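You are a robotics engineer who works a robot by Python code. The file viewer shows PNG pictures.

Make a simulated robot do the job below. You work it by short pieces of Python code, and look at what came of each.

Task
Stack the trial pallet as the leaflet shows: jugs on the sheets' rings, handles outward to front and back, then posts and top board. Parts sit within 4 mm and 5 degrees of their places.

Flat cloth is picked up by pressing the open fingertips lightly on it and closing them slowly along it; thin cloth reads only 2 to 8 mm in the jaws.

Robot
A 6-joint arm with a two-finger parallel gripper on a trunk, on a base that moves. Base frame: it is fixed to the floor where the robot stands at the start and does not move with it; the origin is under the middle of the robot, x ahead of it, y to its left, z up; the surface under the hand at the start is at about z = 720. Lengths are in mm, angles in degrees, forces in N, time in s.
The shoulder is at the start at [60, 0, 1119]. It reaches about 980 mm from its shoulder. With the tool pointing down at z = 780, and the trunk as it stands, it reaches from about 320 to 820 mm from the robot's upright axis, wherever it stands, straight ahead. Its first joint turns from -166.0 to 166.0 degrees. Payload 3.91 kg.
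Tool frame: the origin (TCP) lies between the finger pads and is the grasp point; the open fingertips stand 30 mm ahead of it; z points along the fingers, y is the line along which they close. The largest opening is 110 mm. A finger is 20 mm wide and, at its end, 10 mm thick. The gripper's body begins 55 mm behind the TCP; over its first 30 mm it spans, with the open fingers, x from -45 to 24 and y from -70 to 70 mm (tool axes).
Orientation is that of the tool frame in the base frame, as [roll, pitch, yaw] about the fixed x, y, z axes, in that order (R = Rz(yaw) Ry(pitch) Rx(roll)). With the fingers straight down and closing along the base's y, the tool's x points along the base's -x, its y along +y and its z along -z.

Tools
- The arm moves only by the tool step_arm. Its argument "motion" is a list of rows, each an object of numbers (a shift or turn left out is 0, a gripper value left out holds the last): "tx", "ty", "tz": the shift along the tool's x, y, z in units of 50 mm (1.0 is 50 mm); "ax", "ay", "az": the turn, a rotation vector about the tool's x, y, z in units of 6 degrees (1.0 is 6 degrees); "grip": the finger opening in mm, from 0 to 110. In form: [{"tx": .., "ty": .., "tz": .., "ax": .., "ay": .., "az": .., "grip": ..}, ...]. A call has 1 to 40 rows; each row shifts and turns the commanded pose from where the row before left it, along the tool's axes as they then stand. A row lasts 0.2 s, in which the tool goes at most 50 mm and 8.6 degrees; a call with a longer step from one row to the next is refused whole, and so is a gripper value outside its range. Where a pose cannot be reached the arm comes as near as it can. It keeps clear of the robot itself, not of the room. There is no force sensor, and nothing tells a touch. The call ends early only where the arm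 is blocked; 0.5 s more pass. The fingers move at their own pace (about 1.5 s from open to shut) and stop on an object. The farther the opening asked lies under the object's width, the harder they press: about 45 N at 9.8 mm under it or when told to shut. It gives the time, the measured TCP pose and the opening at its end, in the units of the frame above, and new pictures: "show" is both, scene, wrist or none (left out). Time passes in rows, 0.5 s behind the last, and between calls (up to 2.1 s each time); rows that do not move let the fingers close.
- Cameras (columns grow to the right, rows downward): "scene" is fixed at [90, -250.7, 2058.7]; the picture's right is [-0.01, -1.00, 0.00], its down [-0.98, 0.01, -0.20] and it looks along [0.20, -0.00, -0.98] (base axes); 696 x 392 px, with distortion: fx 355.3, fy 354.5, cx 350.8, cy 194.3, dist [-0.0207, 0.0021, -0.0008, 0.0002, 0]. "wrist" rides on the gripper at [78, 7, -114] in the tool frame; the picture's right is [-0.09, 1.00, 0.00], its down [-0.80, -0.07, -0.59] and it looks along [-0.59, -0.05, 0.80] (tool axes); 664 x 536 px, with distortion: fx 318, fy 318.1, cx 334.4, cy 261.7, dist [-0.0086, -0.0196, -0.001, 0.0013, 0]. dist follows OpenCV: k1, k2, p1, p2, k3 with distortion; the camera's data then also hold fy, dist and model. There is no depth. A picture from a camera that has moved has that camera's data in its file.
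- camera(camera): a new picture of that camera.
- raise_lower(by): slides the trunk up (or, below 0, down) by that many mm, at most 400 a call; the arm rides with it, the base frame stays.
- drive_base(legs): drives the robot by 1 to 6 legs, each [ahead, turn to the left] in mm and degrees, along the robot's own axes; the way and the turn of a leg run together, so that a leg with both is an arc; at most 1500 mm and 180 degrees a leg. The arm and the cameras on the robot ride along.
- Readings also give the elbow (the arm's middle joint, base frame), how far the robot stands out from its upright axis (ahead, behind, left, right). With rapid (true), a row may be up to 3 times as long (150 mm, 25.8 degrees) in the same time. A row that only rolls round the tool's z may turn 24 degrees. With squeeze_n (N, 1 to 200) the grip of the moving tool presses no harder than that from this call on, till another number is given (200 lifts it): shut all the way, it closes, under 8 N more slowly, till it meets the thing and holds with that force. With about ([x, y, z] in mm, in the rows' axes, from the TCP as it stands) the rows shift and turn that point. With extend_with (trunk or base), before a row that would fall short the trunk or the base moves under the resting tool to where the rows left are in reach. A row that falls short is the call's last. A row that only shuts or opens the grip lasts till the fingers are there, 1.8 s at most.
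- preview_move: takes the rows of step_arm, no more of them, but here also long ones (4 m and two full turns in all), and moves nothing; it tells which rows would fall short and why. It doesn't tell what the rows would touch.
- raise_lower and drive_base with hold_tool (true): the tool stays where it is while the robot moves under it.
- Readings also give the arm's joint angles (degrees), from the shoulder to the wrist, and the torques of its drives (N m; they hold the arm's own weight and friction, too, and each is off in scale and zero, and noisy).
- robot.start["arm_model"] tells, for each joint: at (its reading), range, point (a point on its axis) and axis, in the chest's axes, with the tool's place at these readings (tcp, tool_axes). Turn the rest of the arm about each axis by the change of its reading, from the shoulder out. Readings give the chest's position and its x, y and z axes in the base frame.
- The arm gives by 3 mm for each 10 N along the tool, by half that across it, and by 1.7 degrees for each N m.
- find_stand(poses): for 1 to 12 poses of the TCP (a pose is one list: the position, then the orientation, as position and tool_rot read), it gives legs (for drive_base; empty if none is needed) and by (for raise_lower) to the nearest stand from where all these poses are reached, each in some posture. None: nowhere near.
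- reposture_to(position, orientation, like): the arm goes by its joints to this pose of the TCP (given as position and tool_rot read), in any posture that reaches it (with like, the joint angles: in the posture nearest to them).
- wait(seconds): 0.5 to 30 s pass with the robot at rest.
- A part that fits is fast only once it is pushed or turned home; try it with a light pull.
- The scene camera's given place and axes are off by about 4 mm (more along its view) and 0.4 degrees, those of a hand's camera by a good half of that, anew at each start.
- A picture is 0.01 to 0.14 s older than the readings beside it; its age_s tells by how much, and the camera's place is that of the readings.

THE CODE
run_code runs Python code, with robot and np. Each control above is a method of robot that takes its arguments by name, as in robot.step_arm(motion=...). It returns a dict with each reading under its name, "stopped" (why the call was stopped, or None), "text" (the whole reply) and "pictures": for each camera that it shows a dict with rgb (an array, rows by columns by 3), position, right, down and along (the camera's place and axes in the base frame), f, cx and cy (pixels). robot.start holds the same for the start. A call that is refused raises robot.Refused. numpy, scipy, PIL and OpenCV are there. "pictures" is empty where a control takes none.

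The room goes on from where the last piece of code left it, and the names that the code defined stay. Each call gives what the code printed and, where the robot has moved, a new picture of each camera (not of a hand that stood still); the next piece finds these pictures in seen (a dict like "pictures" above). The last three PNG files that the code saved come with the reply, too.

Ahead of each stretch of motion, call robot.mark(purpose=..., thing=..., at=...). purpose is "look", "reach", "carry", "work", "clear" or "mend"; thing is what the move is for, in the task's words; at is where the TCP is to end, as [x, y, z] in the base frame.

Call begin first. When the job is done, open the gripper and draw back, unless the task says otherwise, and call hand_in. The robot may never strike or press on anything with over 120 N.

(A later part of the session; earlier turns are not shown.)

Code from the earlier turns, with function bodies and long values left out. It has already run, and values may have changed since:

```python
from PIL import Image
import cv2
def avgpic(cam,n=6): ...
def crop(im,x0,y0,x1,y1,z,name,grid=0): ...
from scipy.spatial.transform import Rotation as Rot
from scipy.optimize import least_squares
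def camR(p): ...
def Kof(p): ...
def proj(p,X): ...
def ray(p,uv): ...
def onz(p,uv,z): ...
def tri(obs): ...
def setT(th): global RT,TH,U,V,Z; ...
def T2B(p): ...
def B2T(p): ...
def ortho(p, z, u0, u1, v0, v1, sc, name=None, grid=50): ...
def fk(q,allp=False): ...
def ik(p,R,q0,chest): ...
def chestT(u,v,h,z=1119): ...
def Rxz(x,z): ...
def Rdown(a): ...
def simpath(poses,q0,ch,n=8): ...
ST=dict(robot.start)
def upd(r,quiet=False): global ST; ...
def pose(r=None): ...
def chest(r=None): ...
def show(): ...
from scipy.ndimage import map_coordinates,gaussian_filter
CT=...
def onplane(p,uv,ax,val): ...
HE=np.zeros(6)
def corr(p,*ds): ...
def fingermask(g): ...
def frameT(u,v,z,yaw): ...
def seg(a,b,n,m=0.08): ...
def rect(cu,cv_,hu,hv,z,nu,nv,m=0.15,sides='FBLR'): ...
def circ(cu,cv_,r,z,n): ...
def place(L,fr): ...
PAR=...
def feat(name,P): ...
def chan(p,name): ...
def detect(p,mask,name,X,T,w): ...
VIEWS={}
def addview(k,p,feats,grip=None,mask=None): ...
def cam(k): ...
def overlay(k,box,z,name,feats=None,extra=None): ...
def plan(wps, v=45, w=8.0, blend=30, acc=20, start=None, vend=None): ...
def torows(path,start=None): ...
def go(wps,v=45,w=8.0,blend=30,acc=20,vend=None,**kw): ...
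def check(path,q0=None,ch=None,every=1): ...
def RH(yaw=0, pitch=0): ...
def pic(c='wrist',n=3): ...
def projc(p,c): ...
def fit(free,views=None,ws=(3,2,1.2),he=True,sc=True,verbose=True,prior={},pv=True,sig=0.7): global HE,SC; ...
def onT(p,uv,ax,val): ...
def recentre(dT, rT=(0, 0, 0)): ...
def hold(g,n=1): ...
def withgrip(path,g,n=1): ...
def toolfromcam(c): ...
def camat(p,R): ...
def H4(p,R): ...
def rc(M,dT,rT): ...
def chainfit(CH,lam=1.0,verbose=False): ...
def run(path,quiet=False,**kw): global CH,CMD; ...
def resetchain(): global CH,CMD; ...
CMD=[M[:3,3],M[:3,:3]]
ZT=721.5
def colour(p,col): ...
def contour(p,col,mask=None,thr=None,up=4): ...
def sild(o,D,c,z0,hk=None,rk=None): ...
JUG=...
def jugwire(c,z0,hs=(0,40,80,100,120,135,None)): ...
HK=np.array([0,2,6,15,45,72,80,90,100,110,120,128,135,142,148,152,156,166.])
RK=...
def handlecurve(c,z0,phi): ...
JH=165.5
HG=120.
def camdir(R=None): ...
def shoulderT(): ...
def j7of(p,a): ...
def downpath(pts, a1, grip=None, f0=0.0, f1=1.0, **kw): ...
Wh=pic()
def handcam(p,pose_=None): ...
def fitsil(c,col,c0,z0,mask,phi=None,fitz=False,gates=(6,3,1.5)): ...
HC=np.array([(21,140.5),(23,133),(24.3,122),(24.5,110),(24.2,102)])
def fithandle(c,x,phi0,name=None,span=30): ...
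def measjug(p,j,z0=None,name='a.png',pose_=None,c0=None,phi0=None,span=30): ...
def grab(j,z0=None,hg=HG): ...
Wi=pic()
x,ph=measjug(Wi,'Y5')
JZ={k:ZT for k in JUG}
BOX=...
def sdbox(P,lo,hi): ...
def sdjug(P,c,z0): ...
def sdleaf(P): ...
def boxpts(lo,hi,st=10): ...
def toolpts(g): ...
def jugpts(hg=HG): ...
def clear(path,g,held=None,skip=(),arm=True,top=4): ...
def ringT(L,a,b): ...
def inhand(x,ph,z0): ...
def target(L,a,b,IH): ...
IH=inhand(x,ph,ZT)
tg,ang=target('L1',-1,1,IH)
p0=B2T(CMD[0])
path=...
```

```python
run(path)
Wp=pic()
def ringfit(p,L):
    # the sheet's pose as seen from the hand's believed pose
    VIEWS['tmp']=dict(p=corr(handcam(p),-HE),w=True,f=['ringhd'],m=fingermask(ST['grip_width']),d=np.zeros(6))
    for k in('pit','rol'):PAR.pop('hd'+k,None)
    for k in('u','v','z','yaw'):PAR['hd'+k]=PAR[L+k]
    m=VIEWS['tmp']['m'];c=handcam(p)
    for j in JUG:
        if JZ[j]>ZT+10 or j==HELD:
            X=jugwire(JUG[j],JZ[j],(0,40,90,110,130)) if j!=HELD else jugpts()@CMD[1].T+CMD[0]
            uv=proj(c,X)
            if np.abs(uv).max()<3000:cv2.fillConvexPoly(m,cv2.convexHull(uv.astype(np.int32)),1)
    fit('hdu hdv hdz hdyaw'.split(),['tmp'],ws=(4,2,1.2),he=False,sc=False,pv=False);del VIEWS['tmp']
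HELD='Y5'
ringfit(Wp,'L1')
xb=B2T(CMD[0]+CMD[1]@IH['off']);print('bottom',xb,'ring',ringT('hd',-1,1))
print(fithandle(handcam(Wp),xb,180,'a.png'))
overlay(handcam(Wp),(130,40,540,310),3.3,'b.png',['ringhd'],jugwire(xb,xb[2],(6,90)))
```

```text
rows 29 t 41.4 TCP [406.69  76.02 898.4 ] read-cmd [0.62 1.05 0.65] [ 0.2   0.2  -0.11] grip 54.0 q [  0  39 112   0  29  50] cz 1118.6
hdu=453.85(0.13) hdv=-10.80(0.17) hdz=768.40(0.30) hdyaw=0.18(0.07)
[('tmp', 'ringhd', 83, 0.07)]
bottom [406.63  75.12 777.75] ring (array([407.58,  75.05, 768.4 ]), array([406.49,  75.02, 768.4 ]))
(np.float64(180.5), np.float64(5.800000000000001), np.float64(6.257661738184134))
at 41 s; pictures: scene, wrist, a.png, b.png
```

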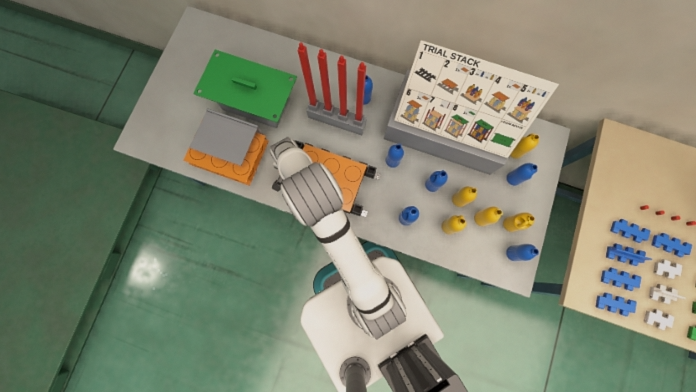

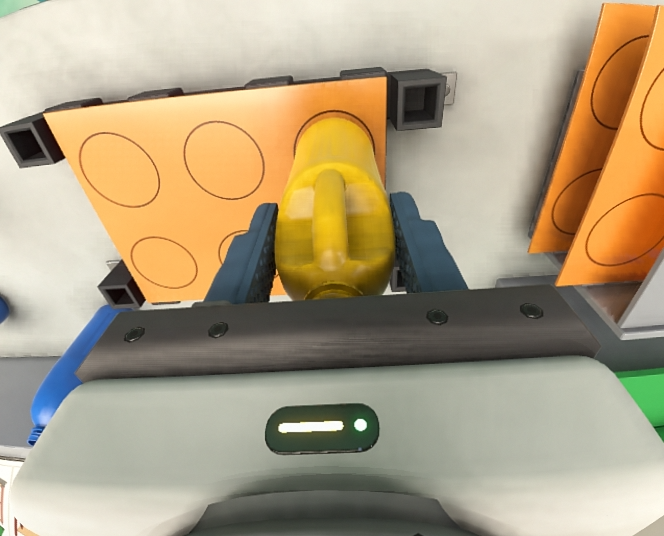

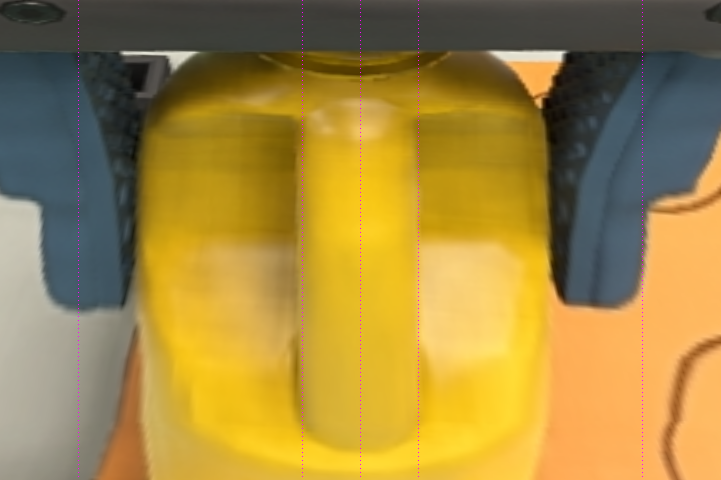

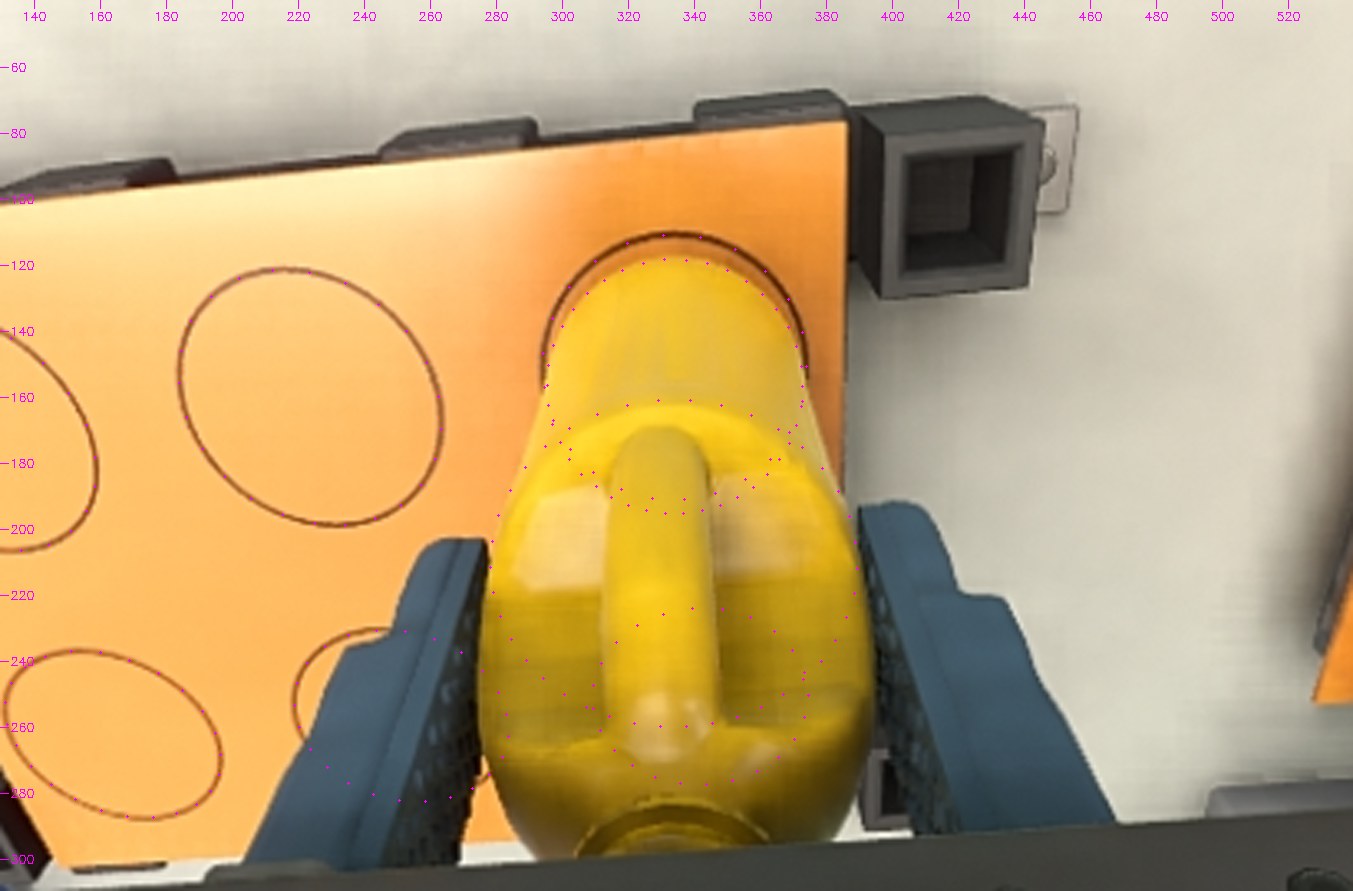

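```python
PLACE={}
def setdown(j,L,a,b,IH,press=0.6,op=73):
    global HELD
    r=ringT('hd',a,b)[0];r1,r2=ringT(L,a,b);r=r+np.r_[((r2-r1)/2)[:2],0]
    ang=(0 if a>0 else 180)+PAR['hdyaw']+(PAR['pyaw']-PAR[L+'yaw'])/2-IH['dphi'];R=Rdown(ang)
    p=T2B(r)-R@IH['off'];print('correction',B2T(p-CMD[0]),round((ang-camdir()+180)%360-180,2))
    assert np.linalg.norm((p-CMD[0])[:2])<6
    path=plan([(p+3*Z,R),(p-press*Z,R)],v=6,acc=5,blend=1)
    run(withgrip(path,op));HELD=None
    JUG[j]=np.r_[((r1+r2)/2)[:2],0 if a>0 else 180];JZ[j]=PAR[L+'z'];PLACE[j]=(L,a,b)
def verify(j,name='b.png'):
    L,a,b=PLACE[j];p=pic();global HELD;HELD=None
    ringfit(p,L);r=ringT('hd',a,b)[0];c=handcam(p)
    # base outline and handle, against the ring
    x,n,e=fitsil2(c,j[0],r,r[2],JUG[j][2]);ph,w,s_=fithandle(c,x,JUG[j][2],None,15)
    print(j,'off ring',(x-r)[:2],n,round(e,2),'handle',round(ph-JUG[j][2]-PAR['hdyaw'],2))
    overlay(c,(220,80,450,310),4,name,[],np.vstack([jugwire(x,x[2],(6,)),handlecurve(x,x[2],ph)]));return p
_colour=colour
def fitsil2(c,col,c0,z0,phi):
    global colour
    if col=='Y':
        def colour(p,col):
            im=p['rgb'].astype(np.float32);R,G,B=im[...,0],im[...,1],im[...,2]
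            return np.minimum((np.minimum(R,G*1.25)-B)/(np.maximum(R,G)+B+40),0.2+2*((G-B)/(R-B+8)-0.63))
    try:return fitsil(c,col,c0,z0,fingermask(ST['grip_width']),phi,gates=(3,2,1.2))
    finally:colour=_colour
setdown('Y5','L1',-1,1,IH)
Wv=verify('Y5')
```

```text
correction [ 0.85  0.11 -9.35] 0.14
  rows 4 t 42.7 TCP [406.62  75.03 887.5 ] read-cmd [-0.46 -0.23 -0.49] [-0.    0.2   0.17] grip 73.2 q [  0  40 112   0  28  50] cz 1118.6
hdu=453.09(0.13) hdv=-10.63(0.16) hdz=768.84(0.28) hdyaw=-0.15(0.07)
[('tmp', 'ringhd', 76, 0.08)]
code34:25: RuntimeWarning: divide by zero encountered in divide
  return np.minimum((np.minimum(R,G*1.25)-B)/(np.maximum(R,G)+B+40),0.2+2*((G-B)/(R-B+8)-0.63))
code34:25: RuntimeWarning: invalid value encountered in divide
  return np.minimum((np.minimum(R,G*1.25)-B)/(np.maximum(R,G)+B+40),0.2+2*((G-B)/(R-B+8)-0.63))
Y5 off ring [-0.3   0.29] 261 0.3 handle 1.4
at 43 s; pictures: scene, wrist, b.png
```

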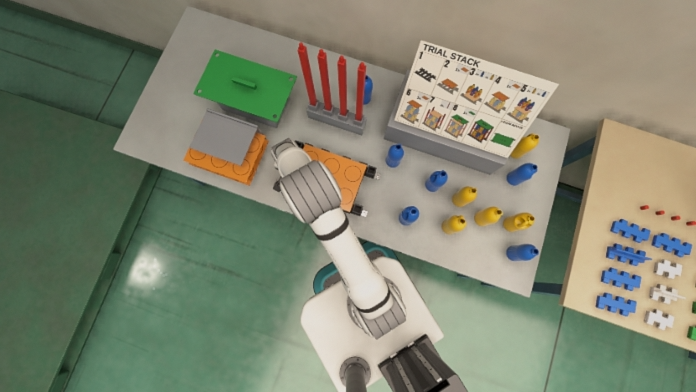

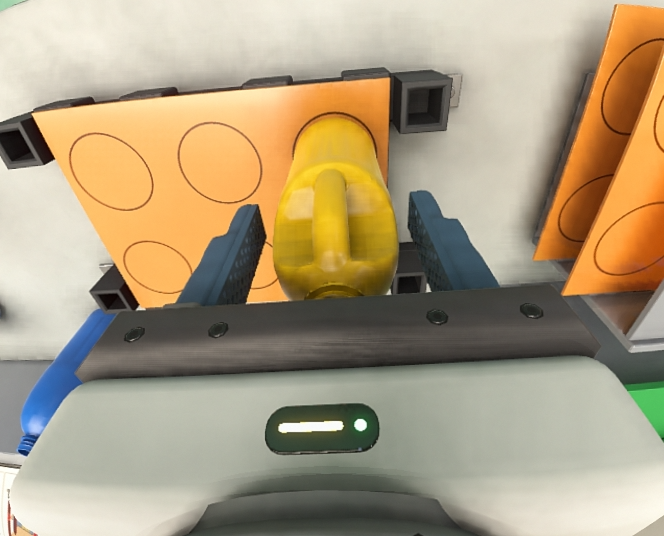

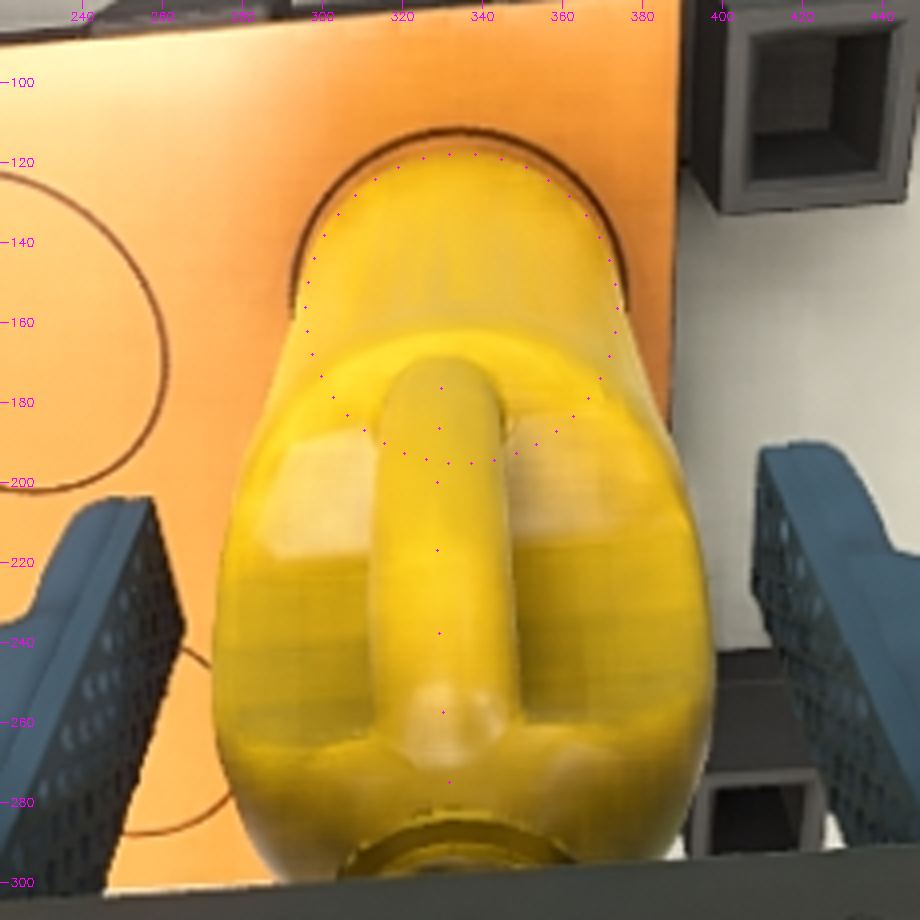

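```python
import warnings;warnings.filterwarnings('ignore')
NAME=dict(B='blue jug',Y='yellow jug')
def leave_and_approach(j,via=(),dry=False,minclear=5):
    c=JUG[j];p0=B2T(CMD[0]);zt=p0[2]+JH-HG+50;hov=np.array([c[0],c[1],ZT+JH+45])
    d=hov[:2]-p0[:2];n=np.linalg.norm(d);d/=n
    pts=[(p0[0],p0[1],zt-10),tuple(np.r_[p0[:2]+d*60,zt+8])]+list(via)+[tuple(np.r_[hov[:2]-d*45,hov[2]+28]),tuple(hov)]
    L=np.linalg.norm(np.diff(np.vstack([p0,pts]),axis=0),axis=1).sum()
    path=downpath(pts,c[2],None,95/L,0.97,acc=16,blend=22)
    path=[(p,R,(80 if i>=4 else None)) for i,(p,R,g) in enumerate(path)]
    ok=check(path)[0];o=clear(path,ST['grip_width']+1,skip=('table',))
    if dry:return path
    assert ok and o[0][0]>minclear
    robot.mark(purpose='reach',thing=NAME[j[0]],at=T2B([c[0],c[1],ZT+HG]).tolist())
    run(path)
    p=pic();x,ph=measjug(p,j);JUG[j]=np.r_[x[:2],ph];return p
Wh=leave_and_approach('B3',via=[(440,-150,985)])
```

```text
check True rows 16 min [ -0.  15. 112.  -0.  17.  50.] max [ 57.  39. 143.   0.  38.  81.] end [ 57.  20. 143.  -0.  17.  79.] maxstep [6. 5. 4. 0. 5. 5.] 0.0
clear [(8.5, 'fing', 'Y5', 0.5), (14.3, 'body', 'Y5', 0.5), (26.3, 'wrist', 'Y5', 0.5), (30.6, 'fing', 'B3', 16.0)]
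  rows 16 t 46.4 TCP [ 414.86 -342.12  933.4 ] read-cmd [ 1.59 -0.05  1.4 ] [0.1  0.01 0.1 ] grip 80.0 q [ 57  20 142   0  17  78] cz 1118.6
B3 centre [ 413.9  -341.49  721.5 ] 215 0.51 free z [ 413.94 -343.15  717.65] 0.25 phi 86.0 w 6.4 score 7.6
at 46 s; pictures: scene, wrist, a.png
```

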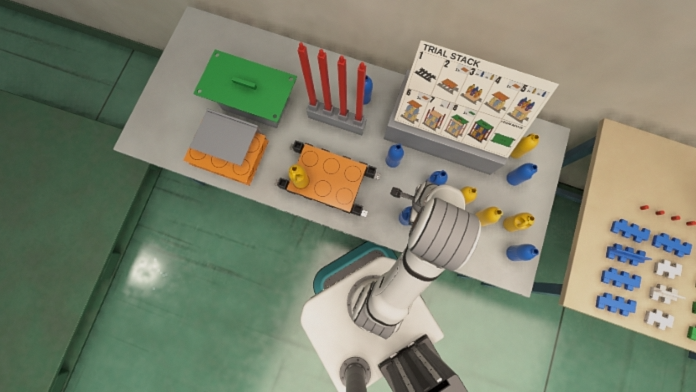

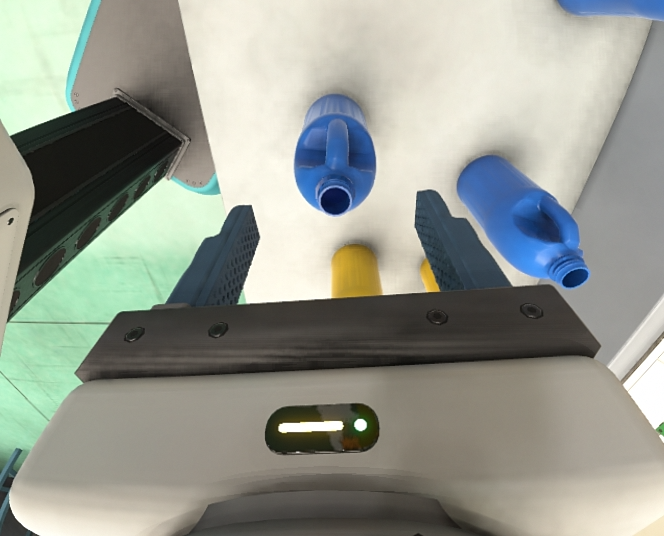

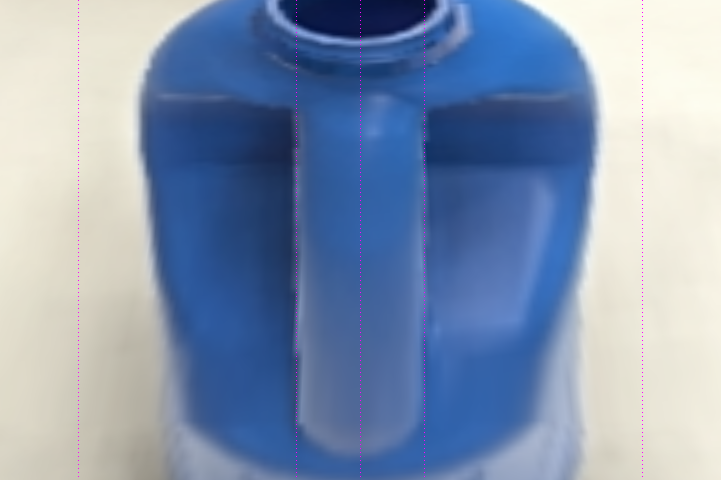

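```python
def pick(j):
    global IH,HELD
    grab(j);assert 51<ST['grip_width']<58,ST['grip_width']
    p=pic();x,ph=measjug(p,j,name='c.png',span=12);IH=inhand(x,ph,ZT);HELD=j;print(IH)
    assert abs(IH['dphi'])<4 and np.abs(IH['off'][:2]).max()<2.5
def carry(j,L,a,b,via=None,zc=1038,dry=False,minclear=8,side=40,zapp=None):
    tg,ang=target(L,a,b,IH);p0=B2T(CMD[0])
    d=tg[:2]-p0[:2];d/=np.linalg.norm(d)
    via=via if via is not None else []
    pts=[(p0[0],p0[1],zc-60),tuple(np.r_[p0[:2]+d*35,zc])]+list(via)+[(tg[0],tg[1]-side,zapp or tg[2]+120),(tg[0],tg[1],tg[2]+65),(tg[0],tg[1],tg[2]+9)]
    Ln=np.linalg.norm(np.diff(np.vstack([p0,pts]),axis=0),axis=1).sum()
    path=downpath(pts,ang,None,60/Ln,1-120/Ln,acc=14,blend=25)
    ok=check(path)[0];o=clear(path,54,jugpts(),skip=(j,'table','pallet'))
    if dry:return path
    assert ok and o[0][0]>minclear
    robot.mark(purpose='carry',thing=NAME[j[0]],at=T2B(tg).tolist())
    run(path);p=pic();ringfit(p,L)
    xb=B2T(CMD[0]+CMD[1]@IH['off']);c=handcam(p);x,n,e=fitsil2(c,j[0],xb,xb[2],ang)
    ph=fithandle(c,x,ang,None,12)[0]
    print('bottom',xb,'seen',x,n,round(e,2),'ring',ringT('hd',a,b)[0],'dphi now',round((ph-camdir()+180)%360-180,2))
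    assert np.linalg.norm((x-xb)[:2])<1.5
    return p
pick('B3')
Wp=carry('B3','L1',-1,0,via=[(440,-200,1035)])
```

```text
rows 7 t 50.1 TCP [ 414.11 -340.37  842.9 ] read-cmd [0.21 1.11 1.4 ] [ 0.1  -0.01  0.1 ] grip 54.3 q [ 57  37 141   2   2  86] cz 1118.6
B3 centre [ 411.91 -341.19  721.5 ] 105 0.6 free z [ 412.65 -342.87  714.76] 0.38 phi 80.0 w 6.2 score 8.0
{'off': array([ -0.05,  -2.07, 120.23]), 'dphi': np.float64(-6.010514604253814)}
Traceback (most recent call last):
  File "code36", line 24, in <module>
    pick('B3')
    ~~~~^^^^^^
  File "code36", line 6, in pick
    assert abs(IH['dphi'])<4 and np.abs(IH['off'][:2]).max()<2.5
           ^^^^^^^^^^^^^^^^^^^^^^^^^^^^^^^^^^^^^^^^^^^^^^^^^^^^^
AssertionError
at 50 s; pictures: scene, wrist, c.png
```

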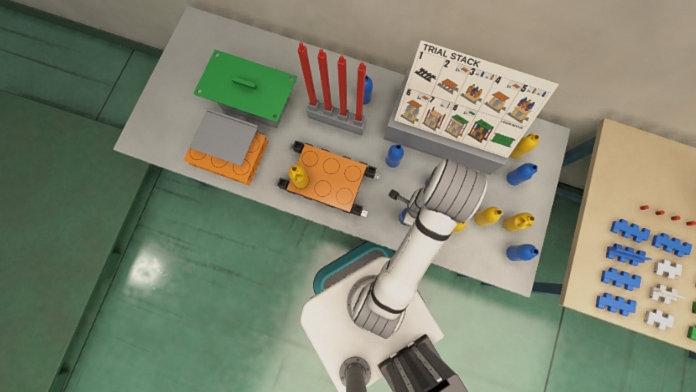

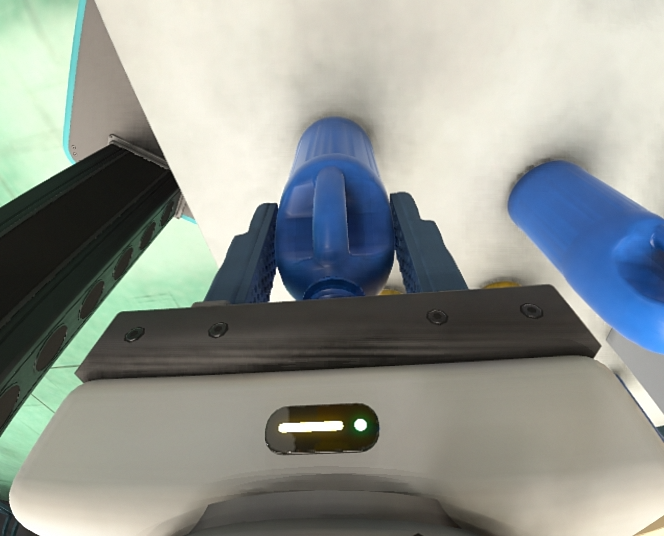

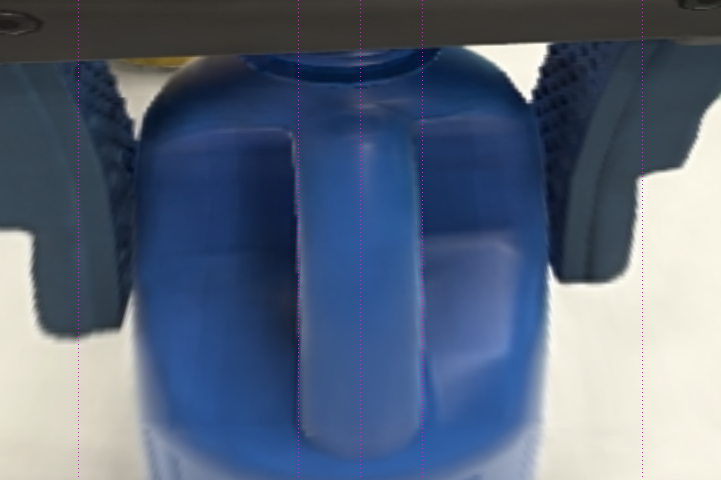

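```python
def siledges(c,x,mask,w,phi=None,axis=None):
    hs=np.linspace(0,HK[-1],84);up=3;a=np.arange(64)*np.pi/32
    Cs=[proj(c,T2B(np.c_[x[0]+np.interp(h,HK,RK)*np.cos(a),x[1]+np.interp(h,HK,RK)*np.sin(a),np.full(64,x[2]+h)])) for h in hs]
    H,W=c['rgb'].shape[:2];M=np.zeros((H*up,W*up),np.uint8)
    for A_,B_ in zip(Cs[:-1],Cs[1:]):cv2.fillConvexPoly(M,cv2.convexHull(((np.vstack([A_,B_]).clip(-3000,3000)+0.5)*up-0.5).round().astype(np.int32)),1)
    cs,_=cv2.findContours(M,cv2.RETR_EXTERNAL,cv2.CHAIN_APPROX_NONE);P=max(cs,key=len)[:,0].astype(float)
    P=(gaussian_filter(P,(5,0),mode='wrap')+0.5)/up-0.5;t=np.roll(P,-4,0)-np.roll(P,4,0);P=P[::6];t=t[::6];t/=np.linalg.norm(t,axis=1)[:,None]+1e-9;n=np.c_[-t[:,1],t[:,0]]
    ok=(P[:,0]>4)&(P[:,0]<W-5)&(P[:,1]>4)&(P[:,1]<H-5)
    if mask is not None:ok&=mask[P[:,1].astype(int).clip(0,H-1),P[:,0].astype(int).clip(0,W-1)]==0
    P,t,n=P[ok],t[ok],n[ok];s_=np.arange(-w-1,w+1.01,0.125);im=gaussian_filter(c['rgb'].astype(float),(0.5,0.5,0));prof=0
    for dt in(-1,0,1):
        q=P[:,None]+n[:,None]*s_[None,:,None]+t[:,None]*dt
        prof=prof+np.stack([map_coordinates(im[...,k],[q[...,1],q[...,0]],order=1,mode='nearest') for k in range(3)],-1)/3
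    sc=np.linalg.norm(prof[:,16:]-prof[:,:-16],axis=-1);i=sc.argmax(1);ok=(i>0)&(i<sc.shape[1]-1)&(sc.max(1)>14)
    Q=(P+n*s_[8:-8][i][:,None])[ok];D=B2T(ray(c,Q));o=B2T(c['position']);d,h,az=sild(o,D,x[:2],x[2])
    ok=np.ones(len(Q),bool) if phi is None else ~((np.abs((az-phi+180)%360-180)<72)&(h>86)&(h<156))
    return Q[ok],D[ok],o
def fitsil(c,col,c0,z0,mask,phi=None,fitz=False,gates=(7,3,1.6),zs=0.7):
    x=np.r_[c0[:2],z0]
    for w in gates:
        Q,D,o=siledges(c,x,mask,w,phi)
        r=least_squares(lambda x:np.r_[sild(o,D,x[:2],x[2])[0],(x[2]-z0)*(zs if fitz else 100)],x,loss='cauchy',f_scale=0.3 if w<4 else 1);x=r.x
    global LASTQ;LASTQ=Q
    return x,len(D),float(np.median(np.abs(r.fun)))
def fitsil2(c,col,c0,z0,phi):return fitsil(c,col,c0,z0,fingermask(ST['grip_width']),phi,gates=(3,2,1.5))
Wi=pic()
x,ph=measjug(Wi,'B3',name='a.png',span=12)
c=handcam(Wi);im=crop(c,230,80,440,310,5,'b.png')
for a in LASTQ:cv2.circle(im,(int((a[0]-230+.5)*5),int((a[1]-80+.5)*5)),2,(255,0,255),-1)
Image.fromarray(im).save('b.png')
print(inhand(x,ph,ZT),B2T(toolfromcam(corr(Wi,HE))[0]),B2T(CMD[0]))
```

```text
B3 centre [ 414.22 -340.5   721.5 ] 84 0.18 free z [ 414.11 -340.81  719.59] 0.16 phi 85.25 w 6.2 score 8.0
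{'off': array([  0.8 ,   0.19, 120.23]), 'dphi': np.float64(-0.7605146042538138)} [ 412.83 -341.04  840.76] [ 413.96 -341.29  841.73]
at 50 s; pictures: a.png, b.png
```

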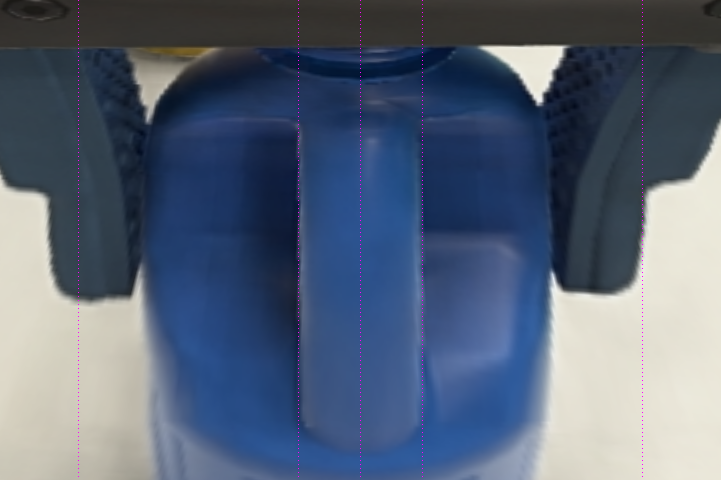

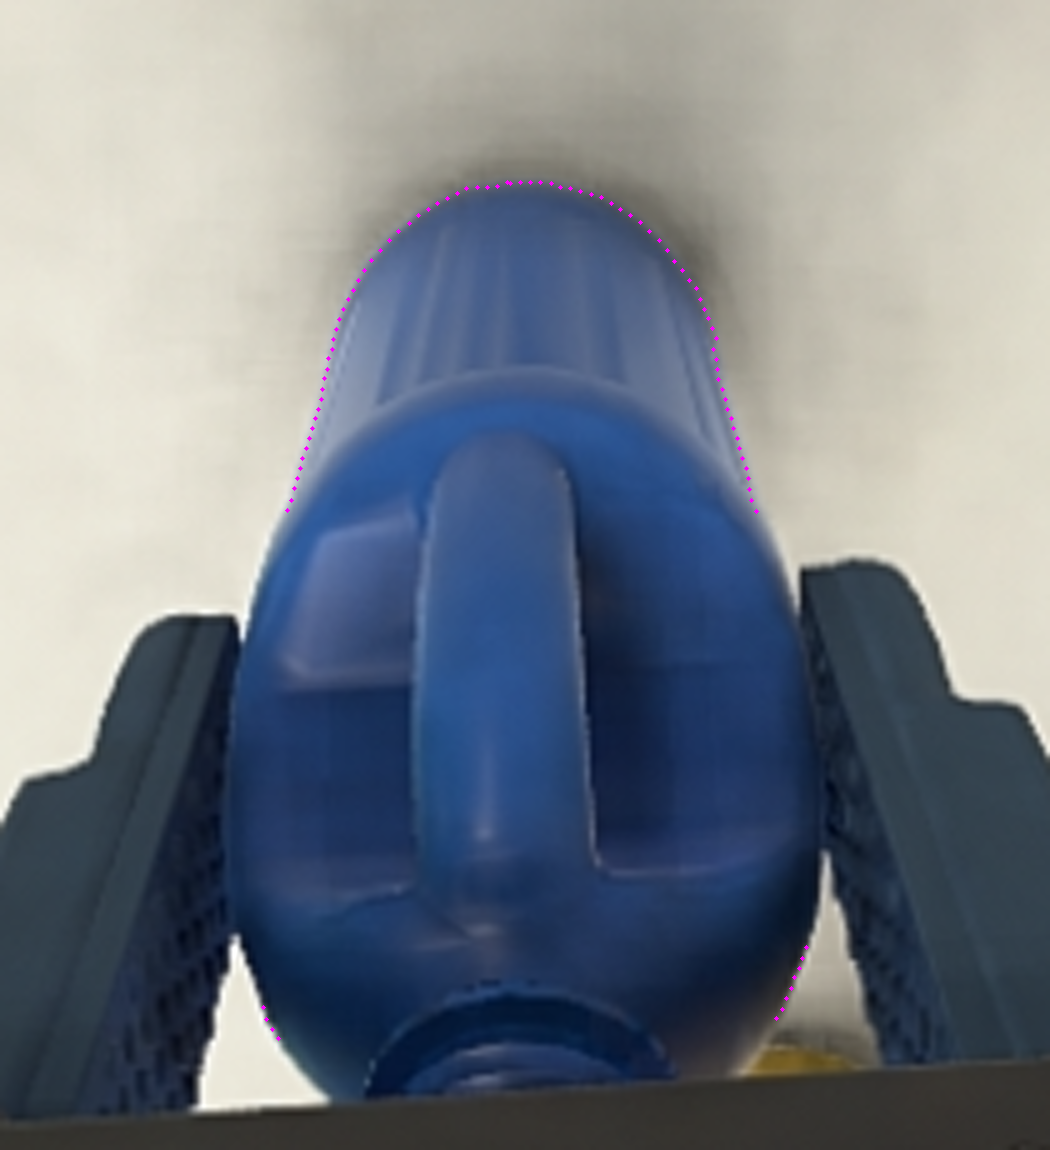

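```python
for nm,p_,g in(('Y5 hover',Wp,54),('Y5 set',Wv,73),('B3',Wi,54)):
    c=handcam(p_,(T2B([0,0,120.]),Rdown(0)));print(nm,fitsil(c,'Y',(0,0),0,fingermask(g),0,False)[0],fitsil(c,'Y',(0,0),0,fingermask(g),0,True,zs=0.05))
IH=inhand(x,ph,ZT);HELD='B3'
Wp=carry('B3','L1',-1,0,via=[(440,-200,1035)])
```

```text
Y5 hover [4.97 0.53 0.  ] (array([ 5.81, -0.57,  3.18]), 64, 0.19921054300819563)
Y5 set [ 4.12 -0.54 -0.  ] (array([ 4.51, -0.56,  2.23]), 113, 0.2473529164639814)
B3 [ 0.85 -0.18 -0.  ] (array([ 0.49, -0.11, -2.14]), 95, 0.15968479008421)
check True rows 19 min [  7.   5. 124.  -0.   3.  40.] max [ 56.  35. 143.  -0.  38.  88.] end [  7.  34. 124.  -0.  23.  43.] maxstep [5. 6. 2. 0. 6. 7.] 0.0
clear [(15.9, 'fing', 'Y5', 18.0), (26.7, 'body', 'Y5', 19.0), (29.6, 'held', 'Y5', 17.0), (61.4, 'wrist', 'Y5', 19.0)]
  rows 19 t 54.4 TCP [407.4  -11.79 896.7 ] read-cmd [-0.24 -0.51 -1.09] [-0.    0.1   0.14] grip 54.3 q [  7  34 124   0  22  42] cz 1118.6
hdu=453.36(0.13) hdv=-10.47(0.13) hdz=768.66(0.37) hdyaw=0.04(0.08)
[('tmp', 'ringhd', 50, 0.05)]
bottom [406.73 -11.22 777.36] seen [406.41 -11.05 777.36] 75 0.21 ring [407.36 -10.5  768.66] dphi now -0.51
at 54 s; pictures: scene, wrist
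```

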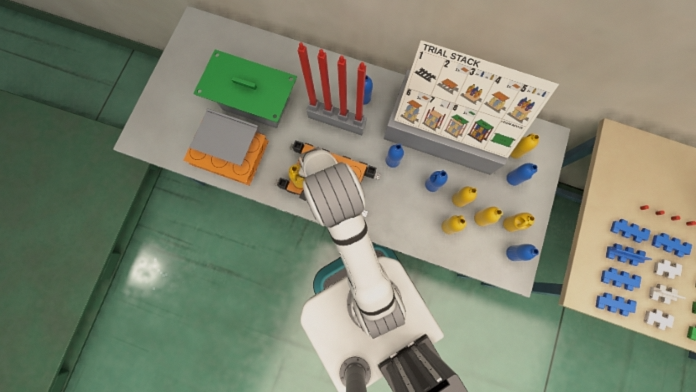

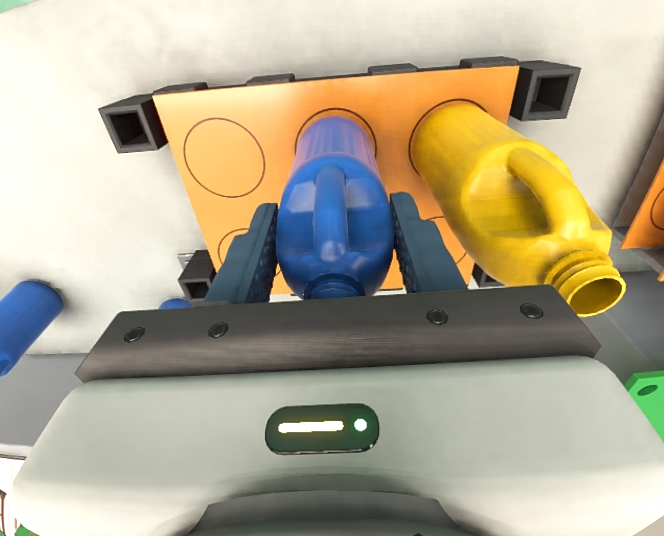

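```python
def fitsil2(c,col,c0,z0,phi):
    if col=='Y':
        im=c['rgb'].astype(float);h=(im[...,1]-im[...,2])/np.maximum(im[...,0]-im[...,2],25)
        c=dict(c);c['rgb']=np.repeat((np.clip(h,0.45,0.9)*255)[...,None],3,-1)
    return fitsil(c,col,c0,z0,fingermask(ST['grip_width']),phi,gates=(3,2,1.5))
print(fitsil2(handcam(Wv,(T2B([0,0,120.]),Rdown(0))),'Y',(0,0),0,0))
setdown('B3','L1',-1,0,IH,press=0.3)
Wv2=verify('B3')
```

```text
(array([-0.01, -1.38,  0.  ]), 65, 0.2436062983989089)
correction [ 0.76  0.84 -8.7 ] -0.03
  rows 4 t 55.6 TCP [408.06  -9.84 888.5 ] read-cmd [-0.28  0.7  -0.1 ] [-0.1   0.1   0.16] grip 73.0 q [  7  35 123   0  22  43] cz 1118.5
hdu=453.95(0.13) hdv=-10.46(0.11) hdz=768.23(0.34) hdyaw=-0.02(0.07)
[('tmp', 'ringhd', 55, 0.05)]
B3 off ring [0.   0.17] 102 0.12 handle 1.02
at 56 s; pictures: scene, wrist, b.png
```

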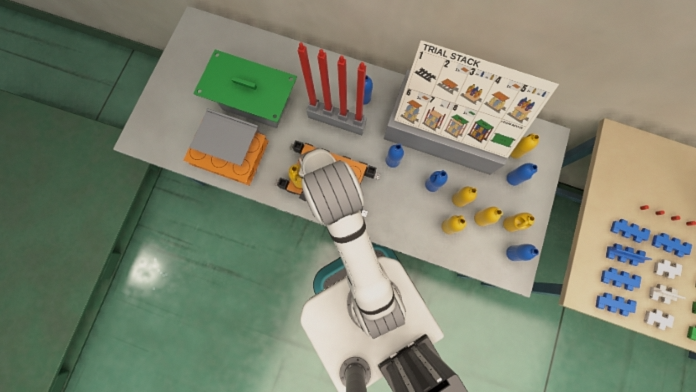

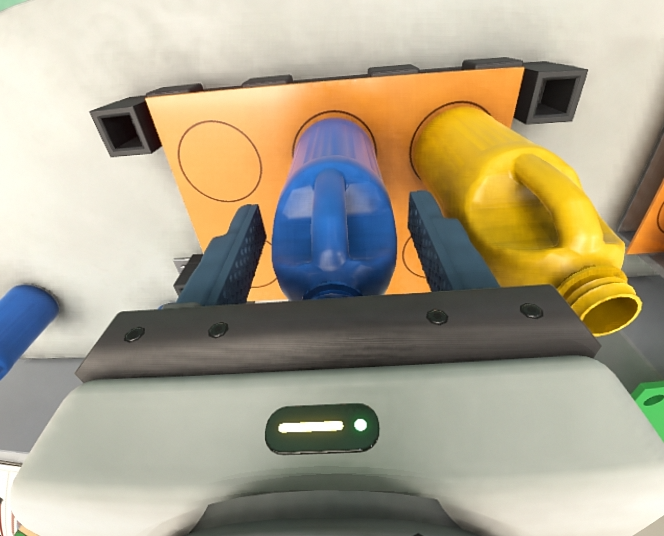

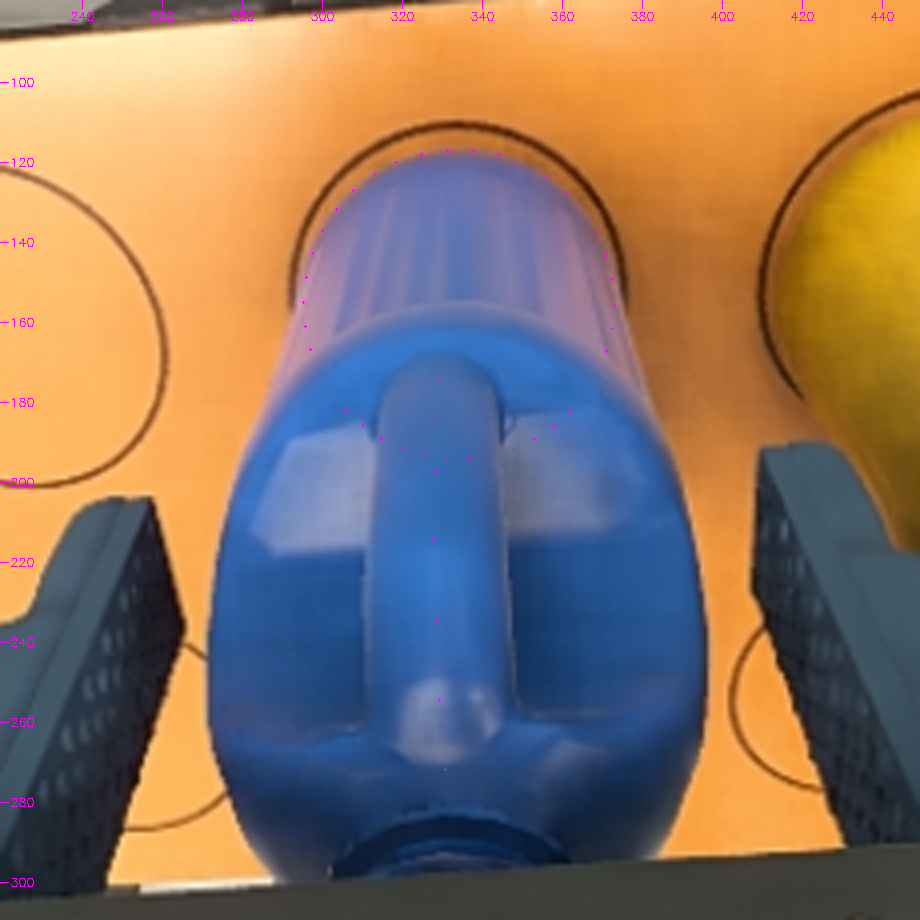

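```python
def measjug(p,j,z0=None,name='a.png',pose_=None,c0=None,phi0=None,span=30):
    global XZ
    c=handcam(p,pose_);m=fingermask(ST['grip_width']);z0=ZT if z0 is None else z0
    c0=JUG[j][:2] if c0 is None else c0;phi0=JUG[j][2] if phi0 is None else phi0
    x,n,e=fitsil(c,j[0],c0,z0-0.8,m,phi0);XZ,_,ez=fitsil(c,j[0],x[:2],z0-0.8,m,phi0,True,(2,1.5))
    ph,w,s_=fithandle(c,x,phi0,name,span)
    print(j,'centre',x,n,round(e,2),'free z',XZ,round(ez,2),'phi',ph,'w',round(w,1),'score',round(s_,1))
    return x,ph
def pick(j):
    global IH,HELD
    grab(j);assert 51<ST['grip_width']<58,ST['grip_width']
    p=pic();x,ph=measjug(p,j,name='c.png',span=12);x=(x+XZ)/2;IH=inhand(x,ph,x[2]);HELD=j;print(IH)
    assert abs(IH['dphi'])<4 and np.abs(IH['off'][:2]).max()<2.5
def carry(j,L,a,b,via=None,zc=1038,dry=False,minclear=8,side=40,zapp=None):
    tg,ang=target(L,a,b,IH);p0=B2T(CMD[0])
    d=tg[:2]-p0[:2];d/=np.linalg.norm(d)
    via=via if via is not None else []
    pts=[(p0[0],p0[1],zc-60),tuple(np.r_[p0[:2]+d*35,zc])]+list(via)+[(tg[0],tg[1]-side,zapp or tg[2]+120),(tg[0],tg[1],tg[2]+65),(tg[0],tg[1],tg[2]+9)]
    Ln=np.linalg.norm(np.diff(np.vstack([p0,pts]),axis=0),axis=1).sum()
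    path=downpath(pts,ang,None,60/Ln,1-120/Ln,acc=14,blend=25)
    ok=check(path)[0];o=clear(path,54,jugpts(),skip=(j,'table','pallet'))
    if dry:return path
    assert ok and o[0][0]>minclear
    robot.mark(purpose='carry',thing=NAME[j[0]],at=T2B(tg).tolist())
    run(path);p=pic();ringfit(p,L)
    xb=B2T(CMD[0]+CMD[1]@IH['off']);c=handcam(p);x,n,e=fitsil2(c,j[0],xb,xb[2],ang)
    ph=fithandle(c,xb,ang,None,12)[0]
    print('bottom',xb,'seen',x,n,round(e,2),'ring',ringT('hd',a,b)[0],'dphi now',round((ph-camdir()+180)%360-180,2))
    overlay(c,(220,80,450,310),4,'c.png',['ringhd'],np.vstack([jugwire(xb,xb[2],(6,)),handlecurve(xb,xb[2],ph)]))
    assert np.linalg.norm((x-xb)[:2])<(1.5 if j[0]=='B' else 2.5)
    return p
Wh=leave_and_approach('Y4',via=[(450,-250,985)])
```

```text
check True rows 29 min [  7.  15. 123.  -0.  23.  43.] max [ 80.  34. 137.   0.  33. 161.] end [ 80.  26. 130.  -0.  24. 160.] maxstep [3. 5. 2. 0. 5. 6.] 0.0
clear [(5.0, 'fing', 'Y5', 0.5), (8.1, 'fing', 'B3', 0.5), (15.1, 'body', 'B3', 0.5), (23.6, 'body', 'Y5', 0.5)]
Traceback (most recent call last):
  File "code40", line 33, in <module>
    Wh=leave_and_approach('Y4',via=[(450,-250,985)])
  File "code35", line 13, in leave_and_approach
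    assert ok and o[0][0]>minclear
           ^^^^^^^^^^^^^^^^^^^^^^^
AssertionError
at 56 s; pictures: none, as the robot has not moved
```

```python
setdown.__defaults__=(0.3,70.5)
Wh=leave_and_approach('Y4',via=[(450,-250,985)],minclear=4)
```

```text
check True rows 29 min [  7.  15. 123.  -0.  23.  43.] max [ 80.  34. 137.   0.  33. 161.] end [ 80.  26. 130.  -0.  24. 160.] maxstep [3. 5. 2. 0. 5. 6.] 0.0
clear [(5.0, 'fing', 'Y5', 0.5), (8.1, 'fing', 'B3', 0.5), (15.1, 'body', 'B3', 0.5), (23.6, 'body', 'Y5', 0.5)]
  rows 29 t 61.9 TCP [ 437.44 -504.04  931.7 ] read-cmd [-1.71  0.34 -0.3 ] [ 0.2  -0.03  0.  ] grip 80.2 q [ 81  26 130   0  24 160] cz 1118.6
Y4 centre [ 441.5  -504.93  720.7 ] 112 0.27 free z [ 441.54 -504.97  720.87] 0.27 phi -6.5 w 6.4 score 7.7
at 62 s; pictures: scene, wrist, a.png
```

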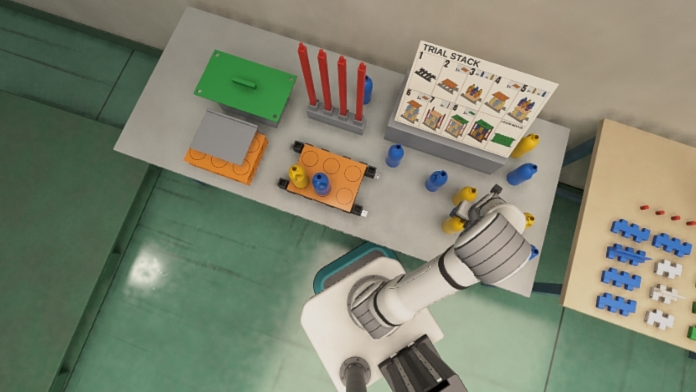

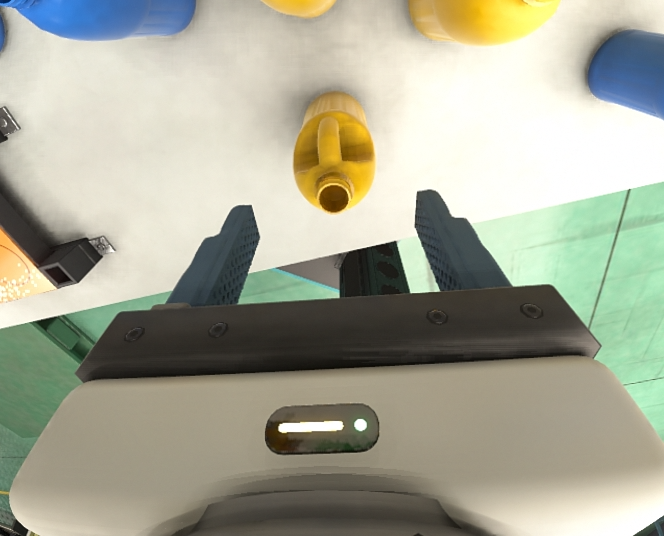

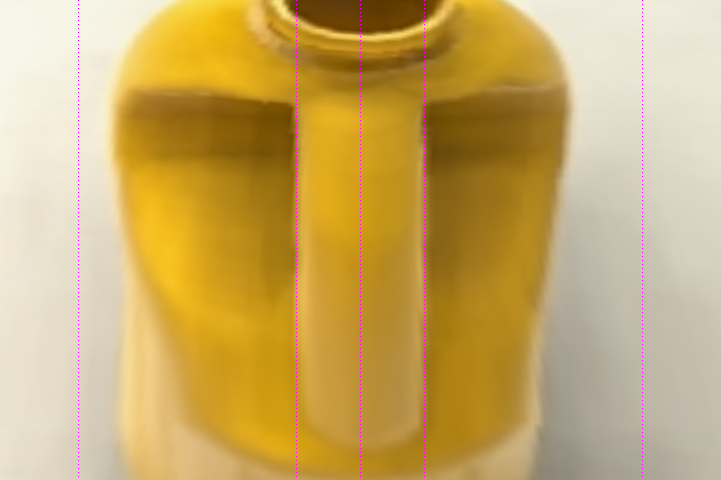

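```python
pick('Y4')
Wp=carry('Y4','L1',-1,-1,via=[(450,-280,1035)])
```

```text
rows 7 t 65.5 TCP [ 441.27 -506.04  842.9 ] read-cmd [-0.23 -1.11  1.4 ] [-0.11 -0.09 -0.2 ] grip 54.2 q [ 80  40 129   0  11 157] cz 1118.6
Y4 centre [ 440.61 -505.23  720.7 ] 91 0.23 free z [ 440.43 -505.22  719.78] 0.16 phi -6.75 w 6.2 score 10.1
{'off': array([ -0.88,   0.09, 121.63]), 'dphi': np.float64(-0.2318383318488202)}
check True rows 31 min [ 16.   8. 129.  -0.  13.  30.] max [ 80.  38. 135.  -0.  39. 157.] end [ 16.  30. 133.  -0.  17.  34.] maxstep [3. 6. 1. 0. 5. 8.] 0.0
clear [(15.8, 'fing', 'B3', 30.0), (27.7, 'body', 'B3', 31.0), (29.5, 'held', 'B3', 29.0), (53.5, 'held', 'Y1', 3.0)]
  rows 31 t 72.1 TCP [406.07 -97.26 897.9 ] read-cmd [-0.19 -0.06 -1.28] [ 0.   -0.1  -0.13] grip 53.8 q [ 16  30 133   0  16  34] cz 1118.6
hdu=452.54(0.16) hdv=-10.84(0.19) hdz=768.54(0.55) hdyaw=0.15(0.10)
[('tmp', 'ringhd', 34, 0.05)]
bottom [407.15 -97.14 777.31] seen [406.09 -96.98 777.31] 81 0.11 ring [406.76 -96.96 768.54] dphi now -0.74
at 72 s; pictures: scene, wrist, c.png
```

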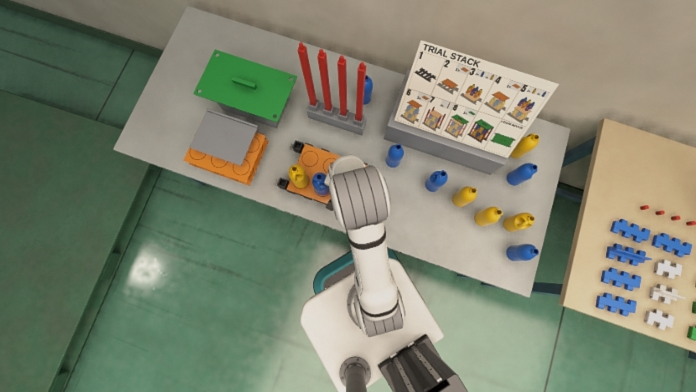

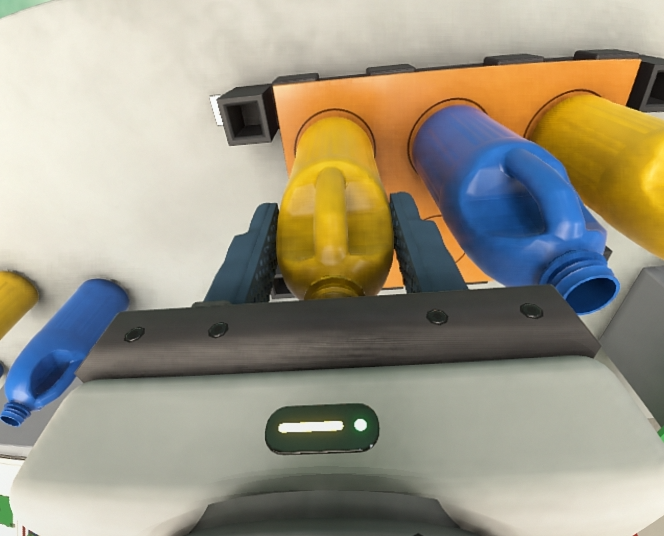

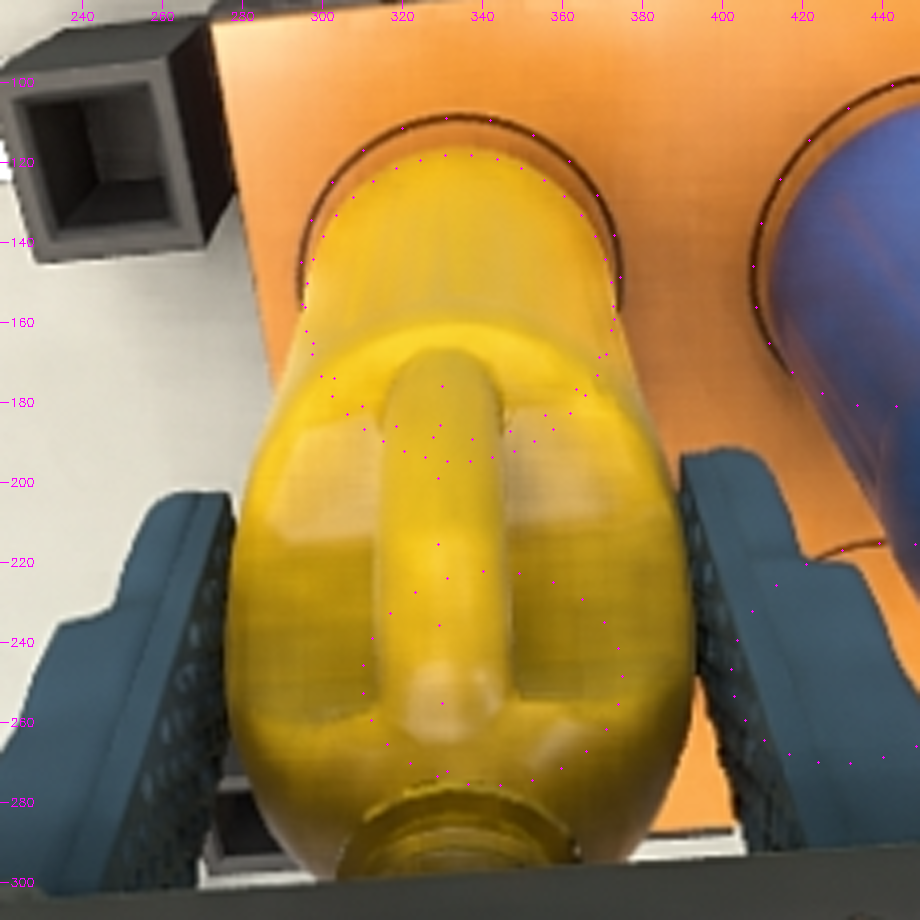

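```python
def collary(p):
    im=gaussian_filter(p['rgb'].astype(float).sum(-1),0.5);prof=im[266:294,330:336].mean(1);s_=np.arange(0,27,0.1);f=map_coordinates(prof,[s_],order=3)
    g=np.gradient(f);return 266+s_[g.argmin()]
ct=corr(CT,HE)
print(proj(ct,[[12,0,-32],[12,0,-31],[13,0,-32]]))
print([round(collary(p),1) for p in(Wv,Wv2,Wi,Wp)])
IH['off'][0]+=0.6;IH['off'][2]=122.5
setdown('Y4','L1',-1,-1,IH)
Wv=verify('Y4');print(collary(Wv))
```

```text
[[330.13 272.77]
 [330.16 270.89]
 [329.84 270.41]]
[np.float64(284.4), np.float64(283.4), np.float64(278.6), np.float64(276.8)]
correction [ 0.63  0.3  -7.9 ] 0.1
  rows 4 t 73.2 TCP [406.7  -96.39 890.9 ] read-cmd [-0.17  0.53  0.16] [ 0.   -0.1  -0.22] grip 71.0 q [ 16  31 133   0  16  34] cz 1118.5
hdu=452.75(0.15) hdv=-10.67(0.17) hdz=768.67(0.54) hdyaw=0.25(0.09)
[('tmp', 'ringhd', 37, 0.05)]
Y4 off ring [-0.25 -0.3 ] 119 0.22 handle -1.0
281.9
at 73 s; pictures: scene, wrist, b.png
```

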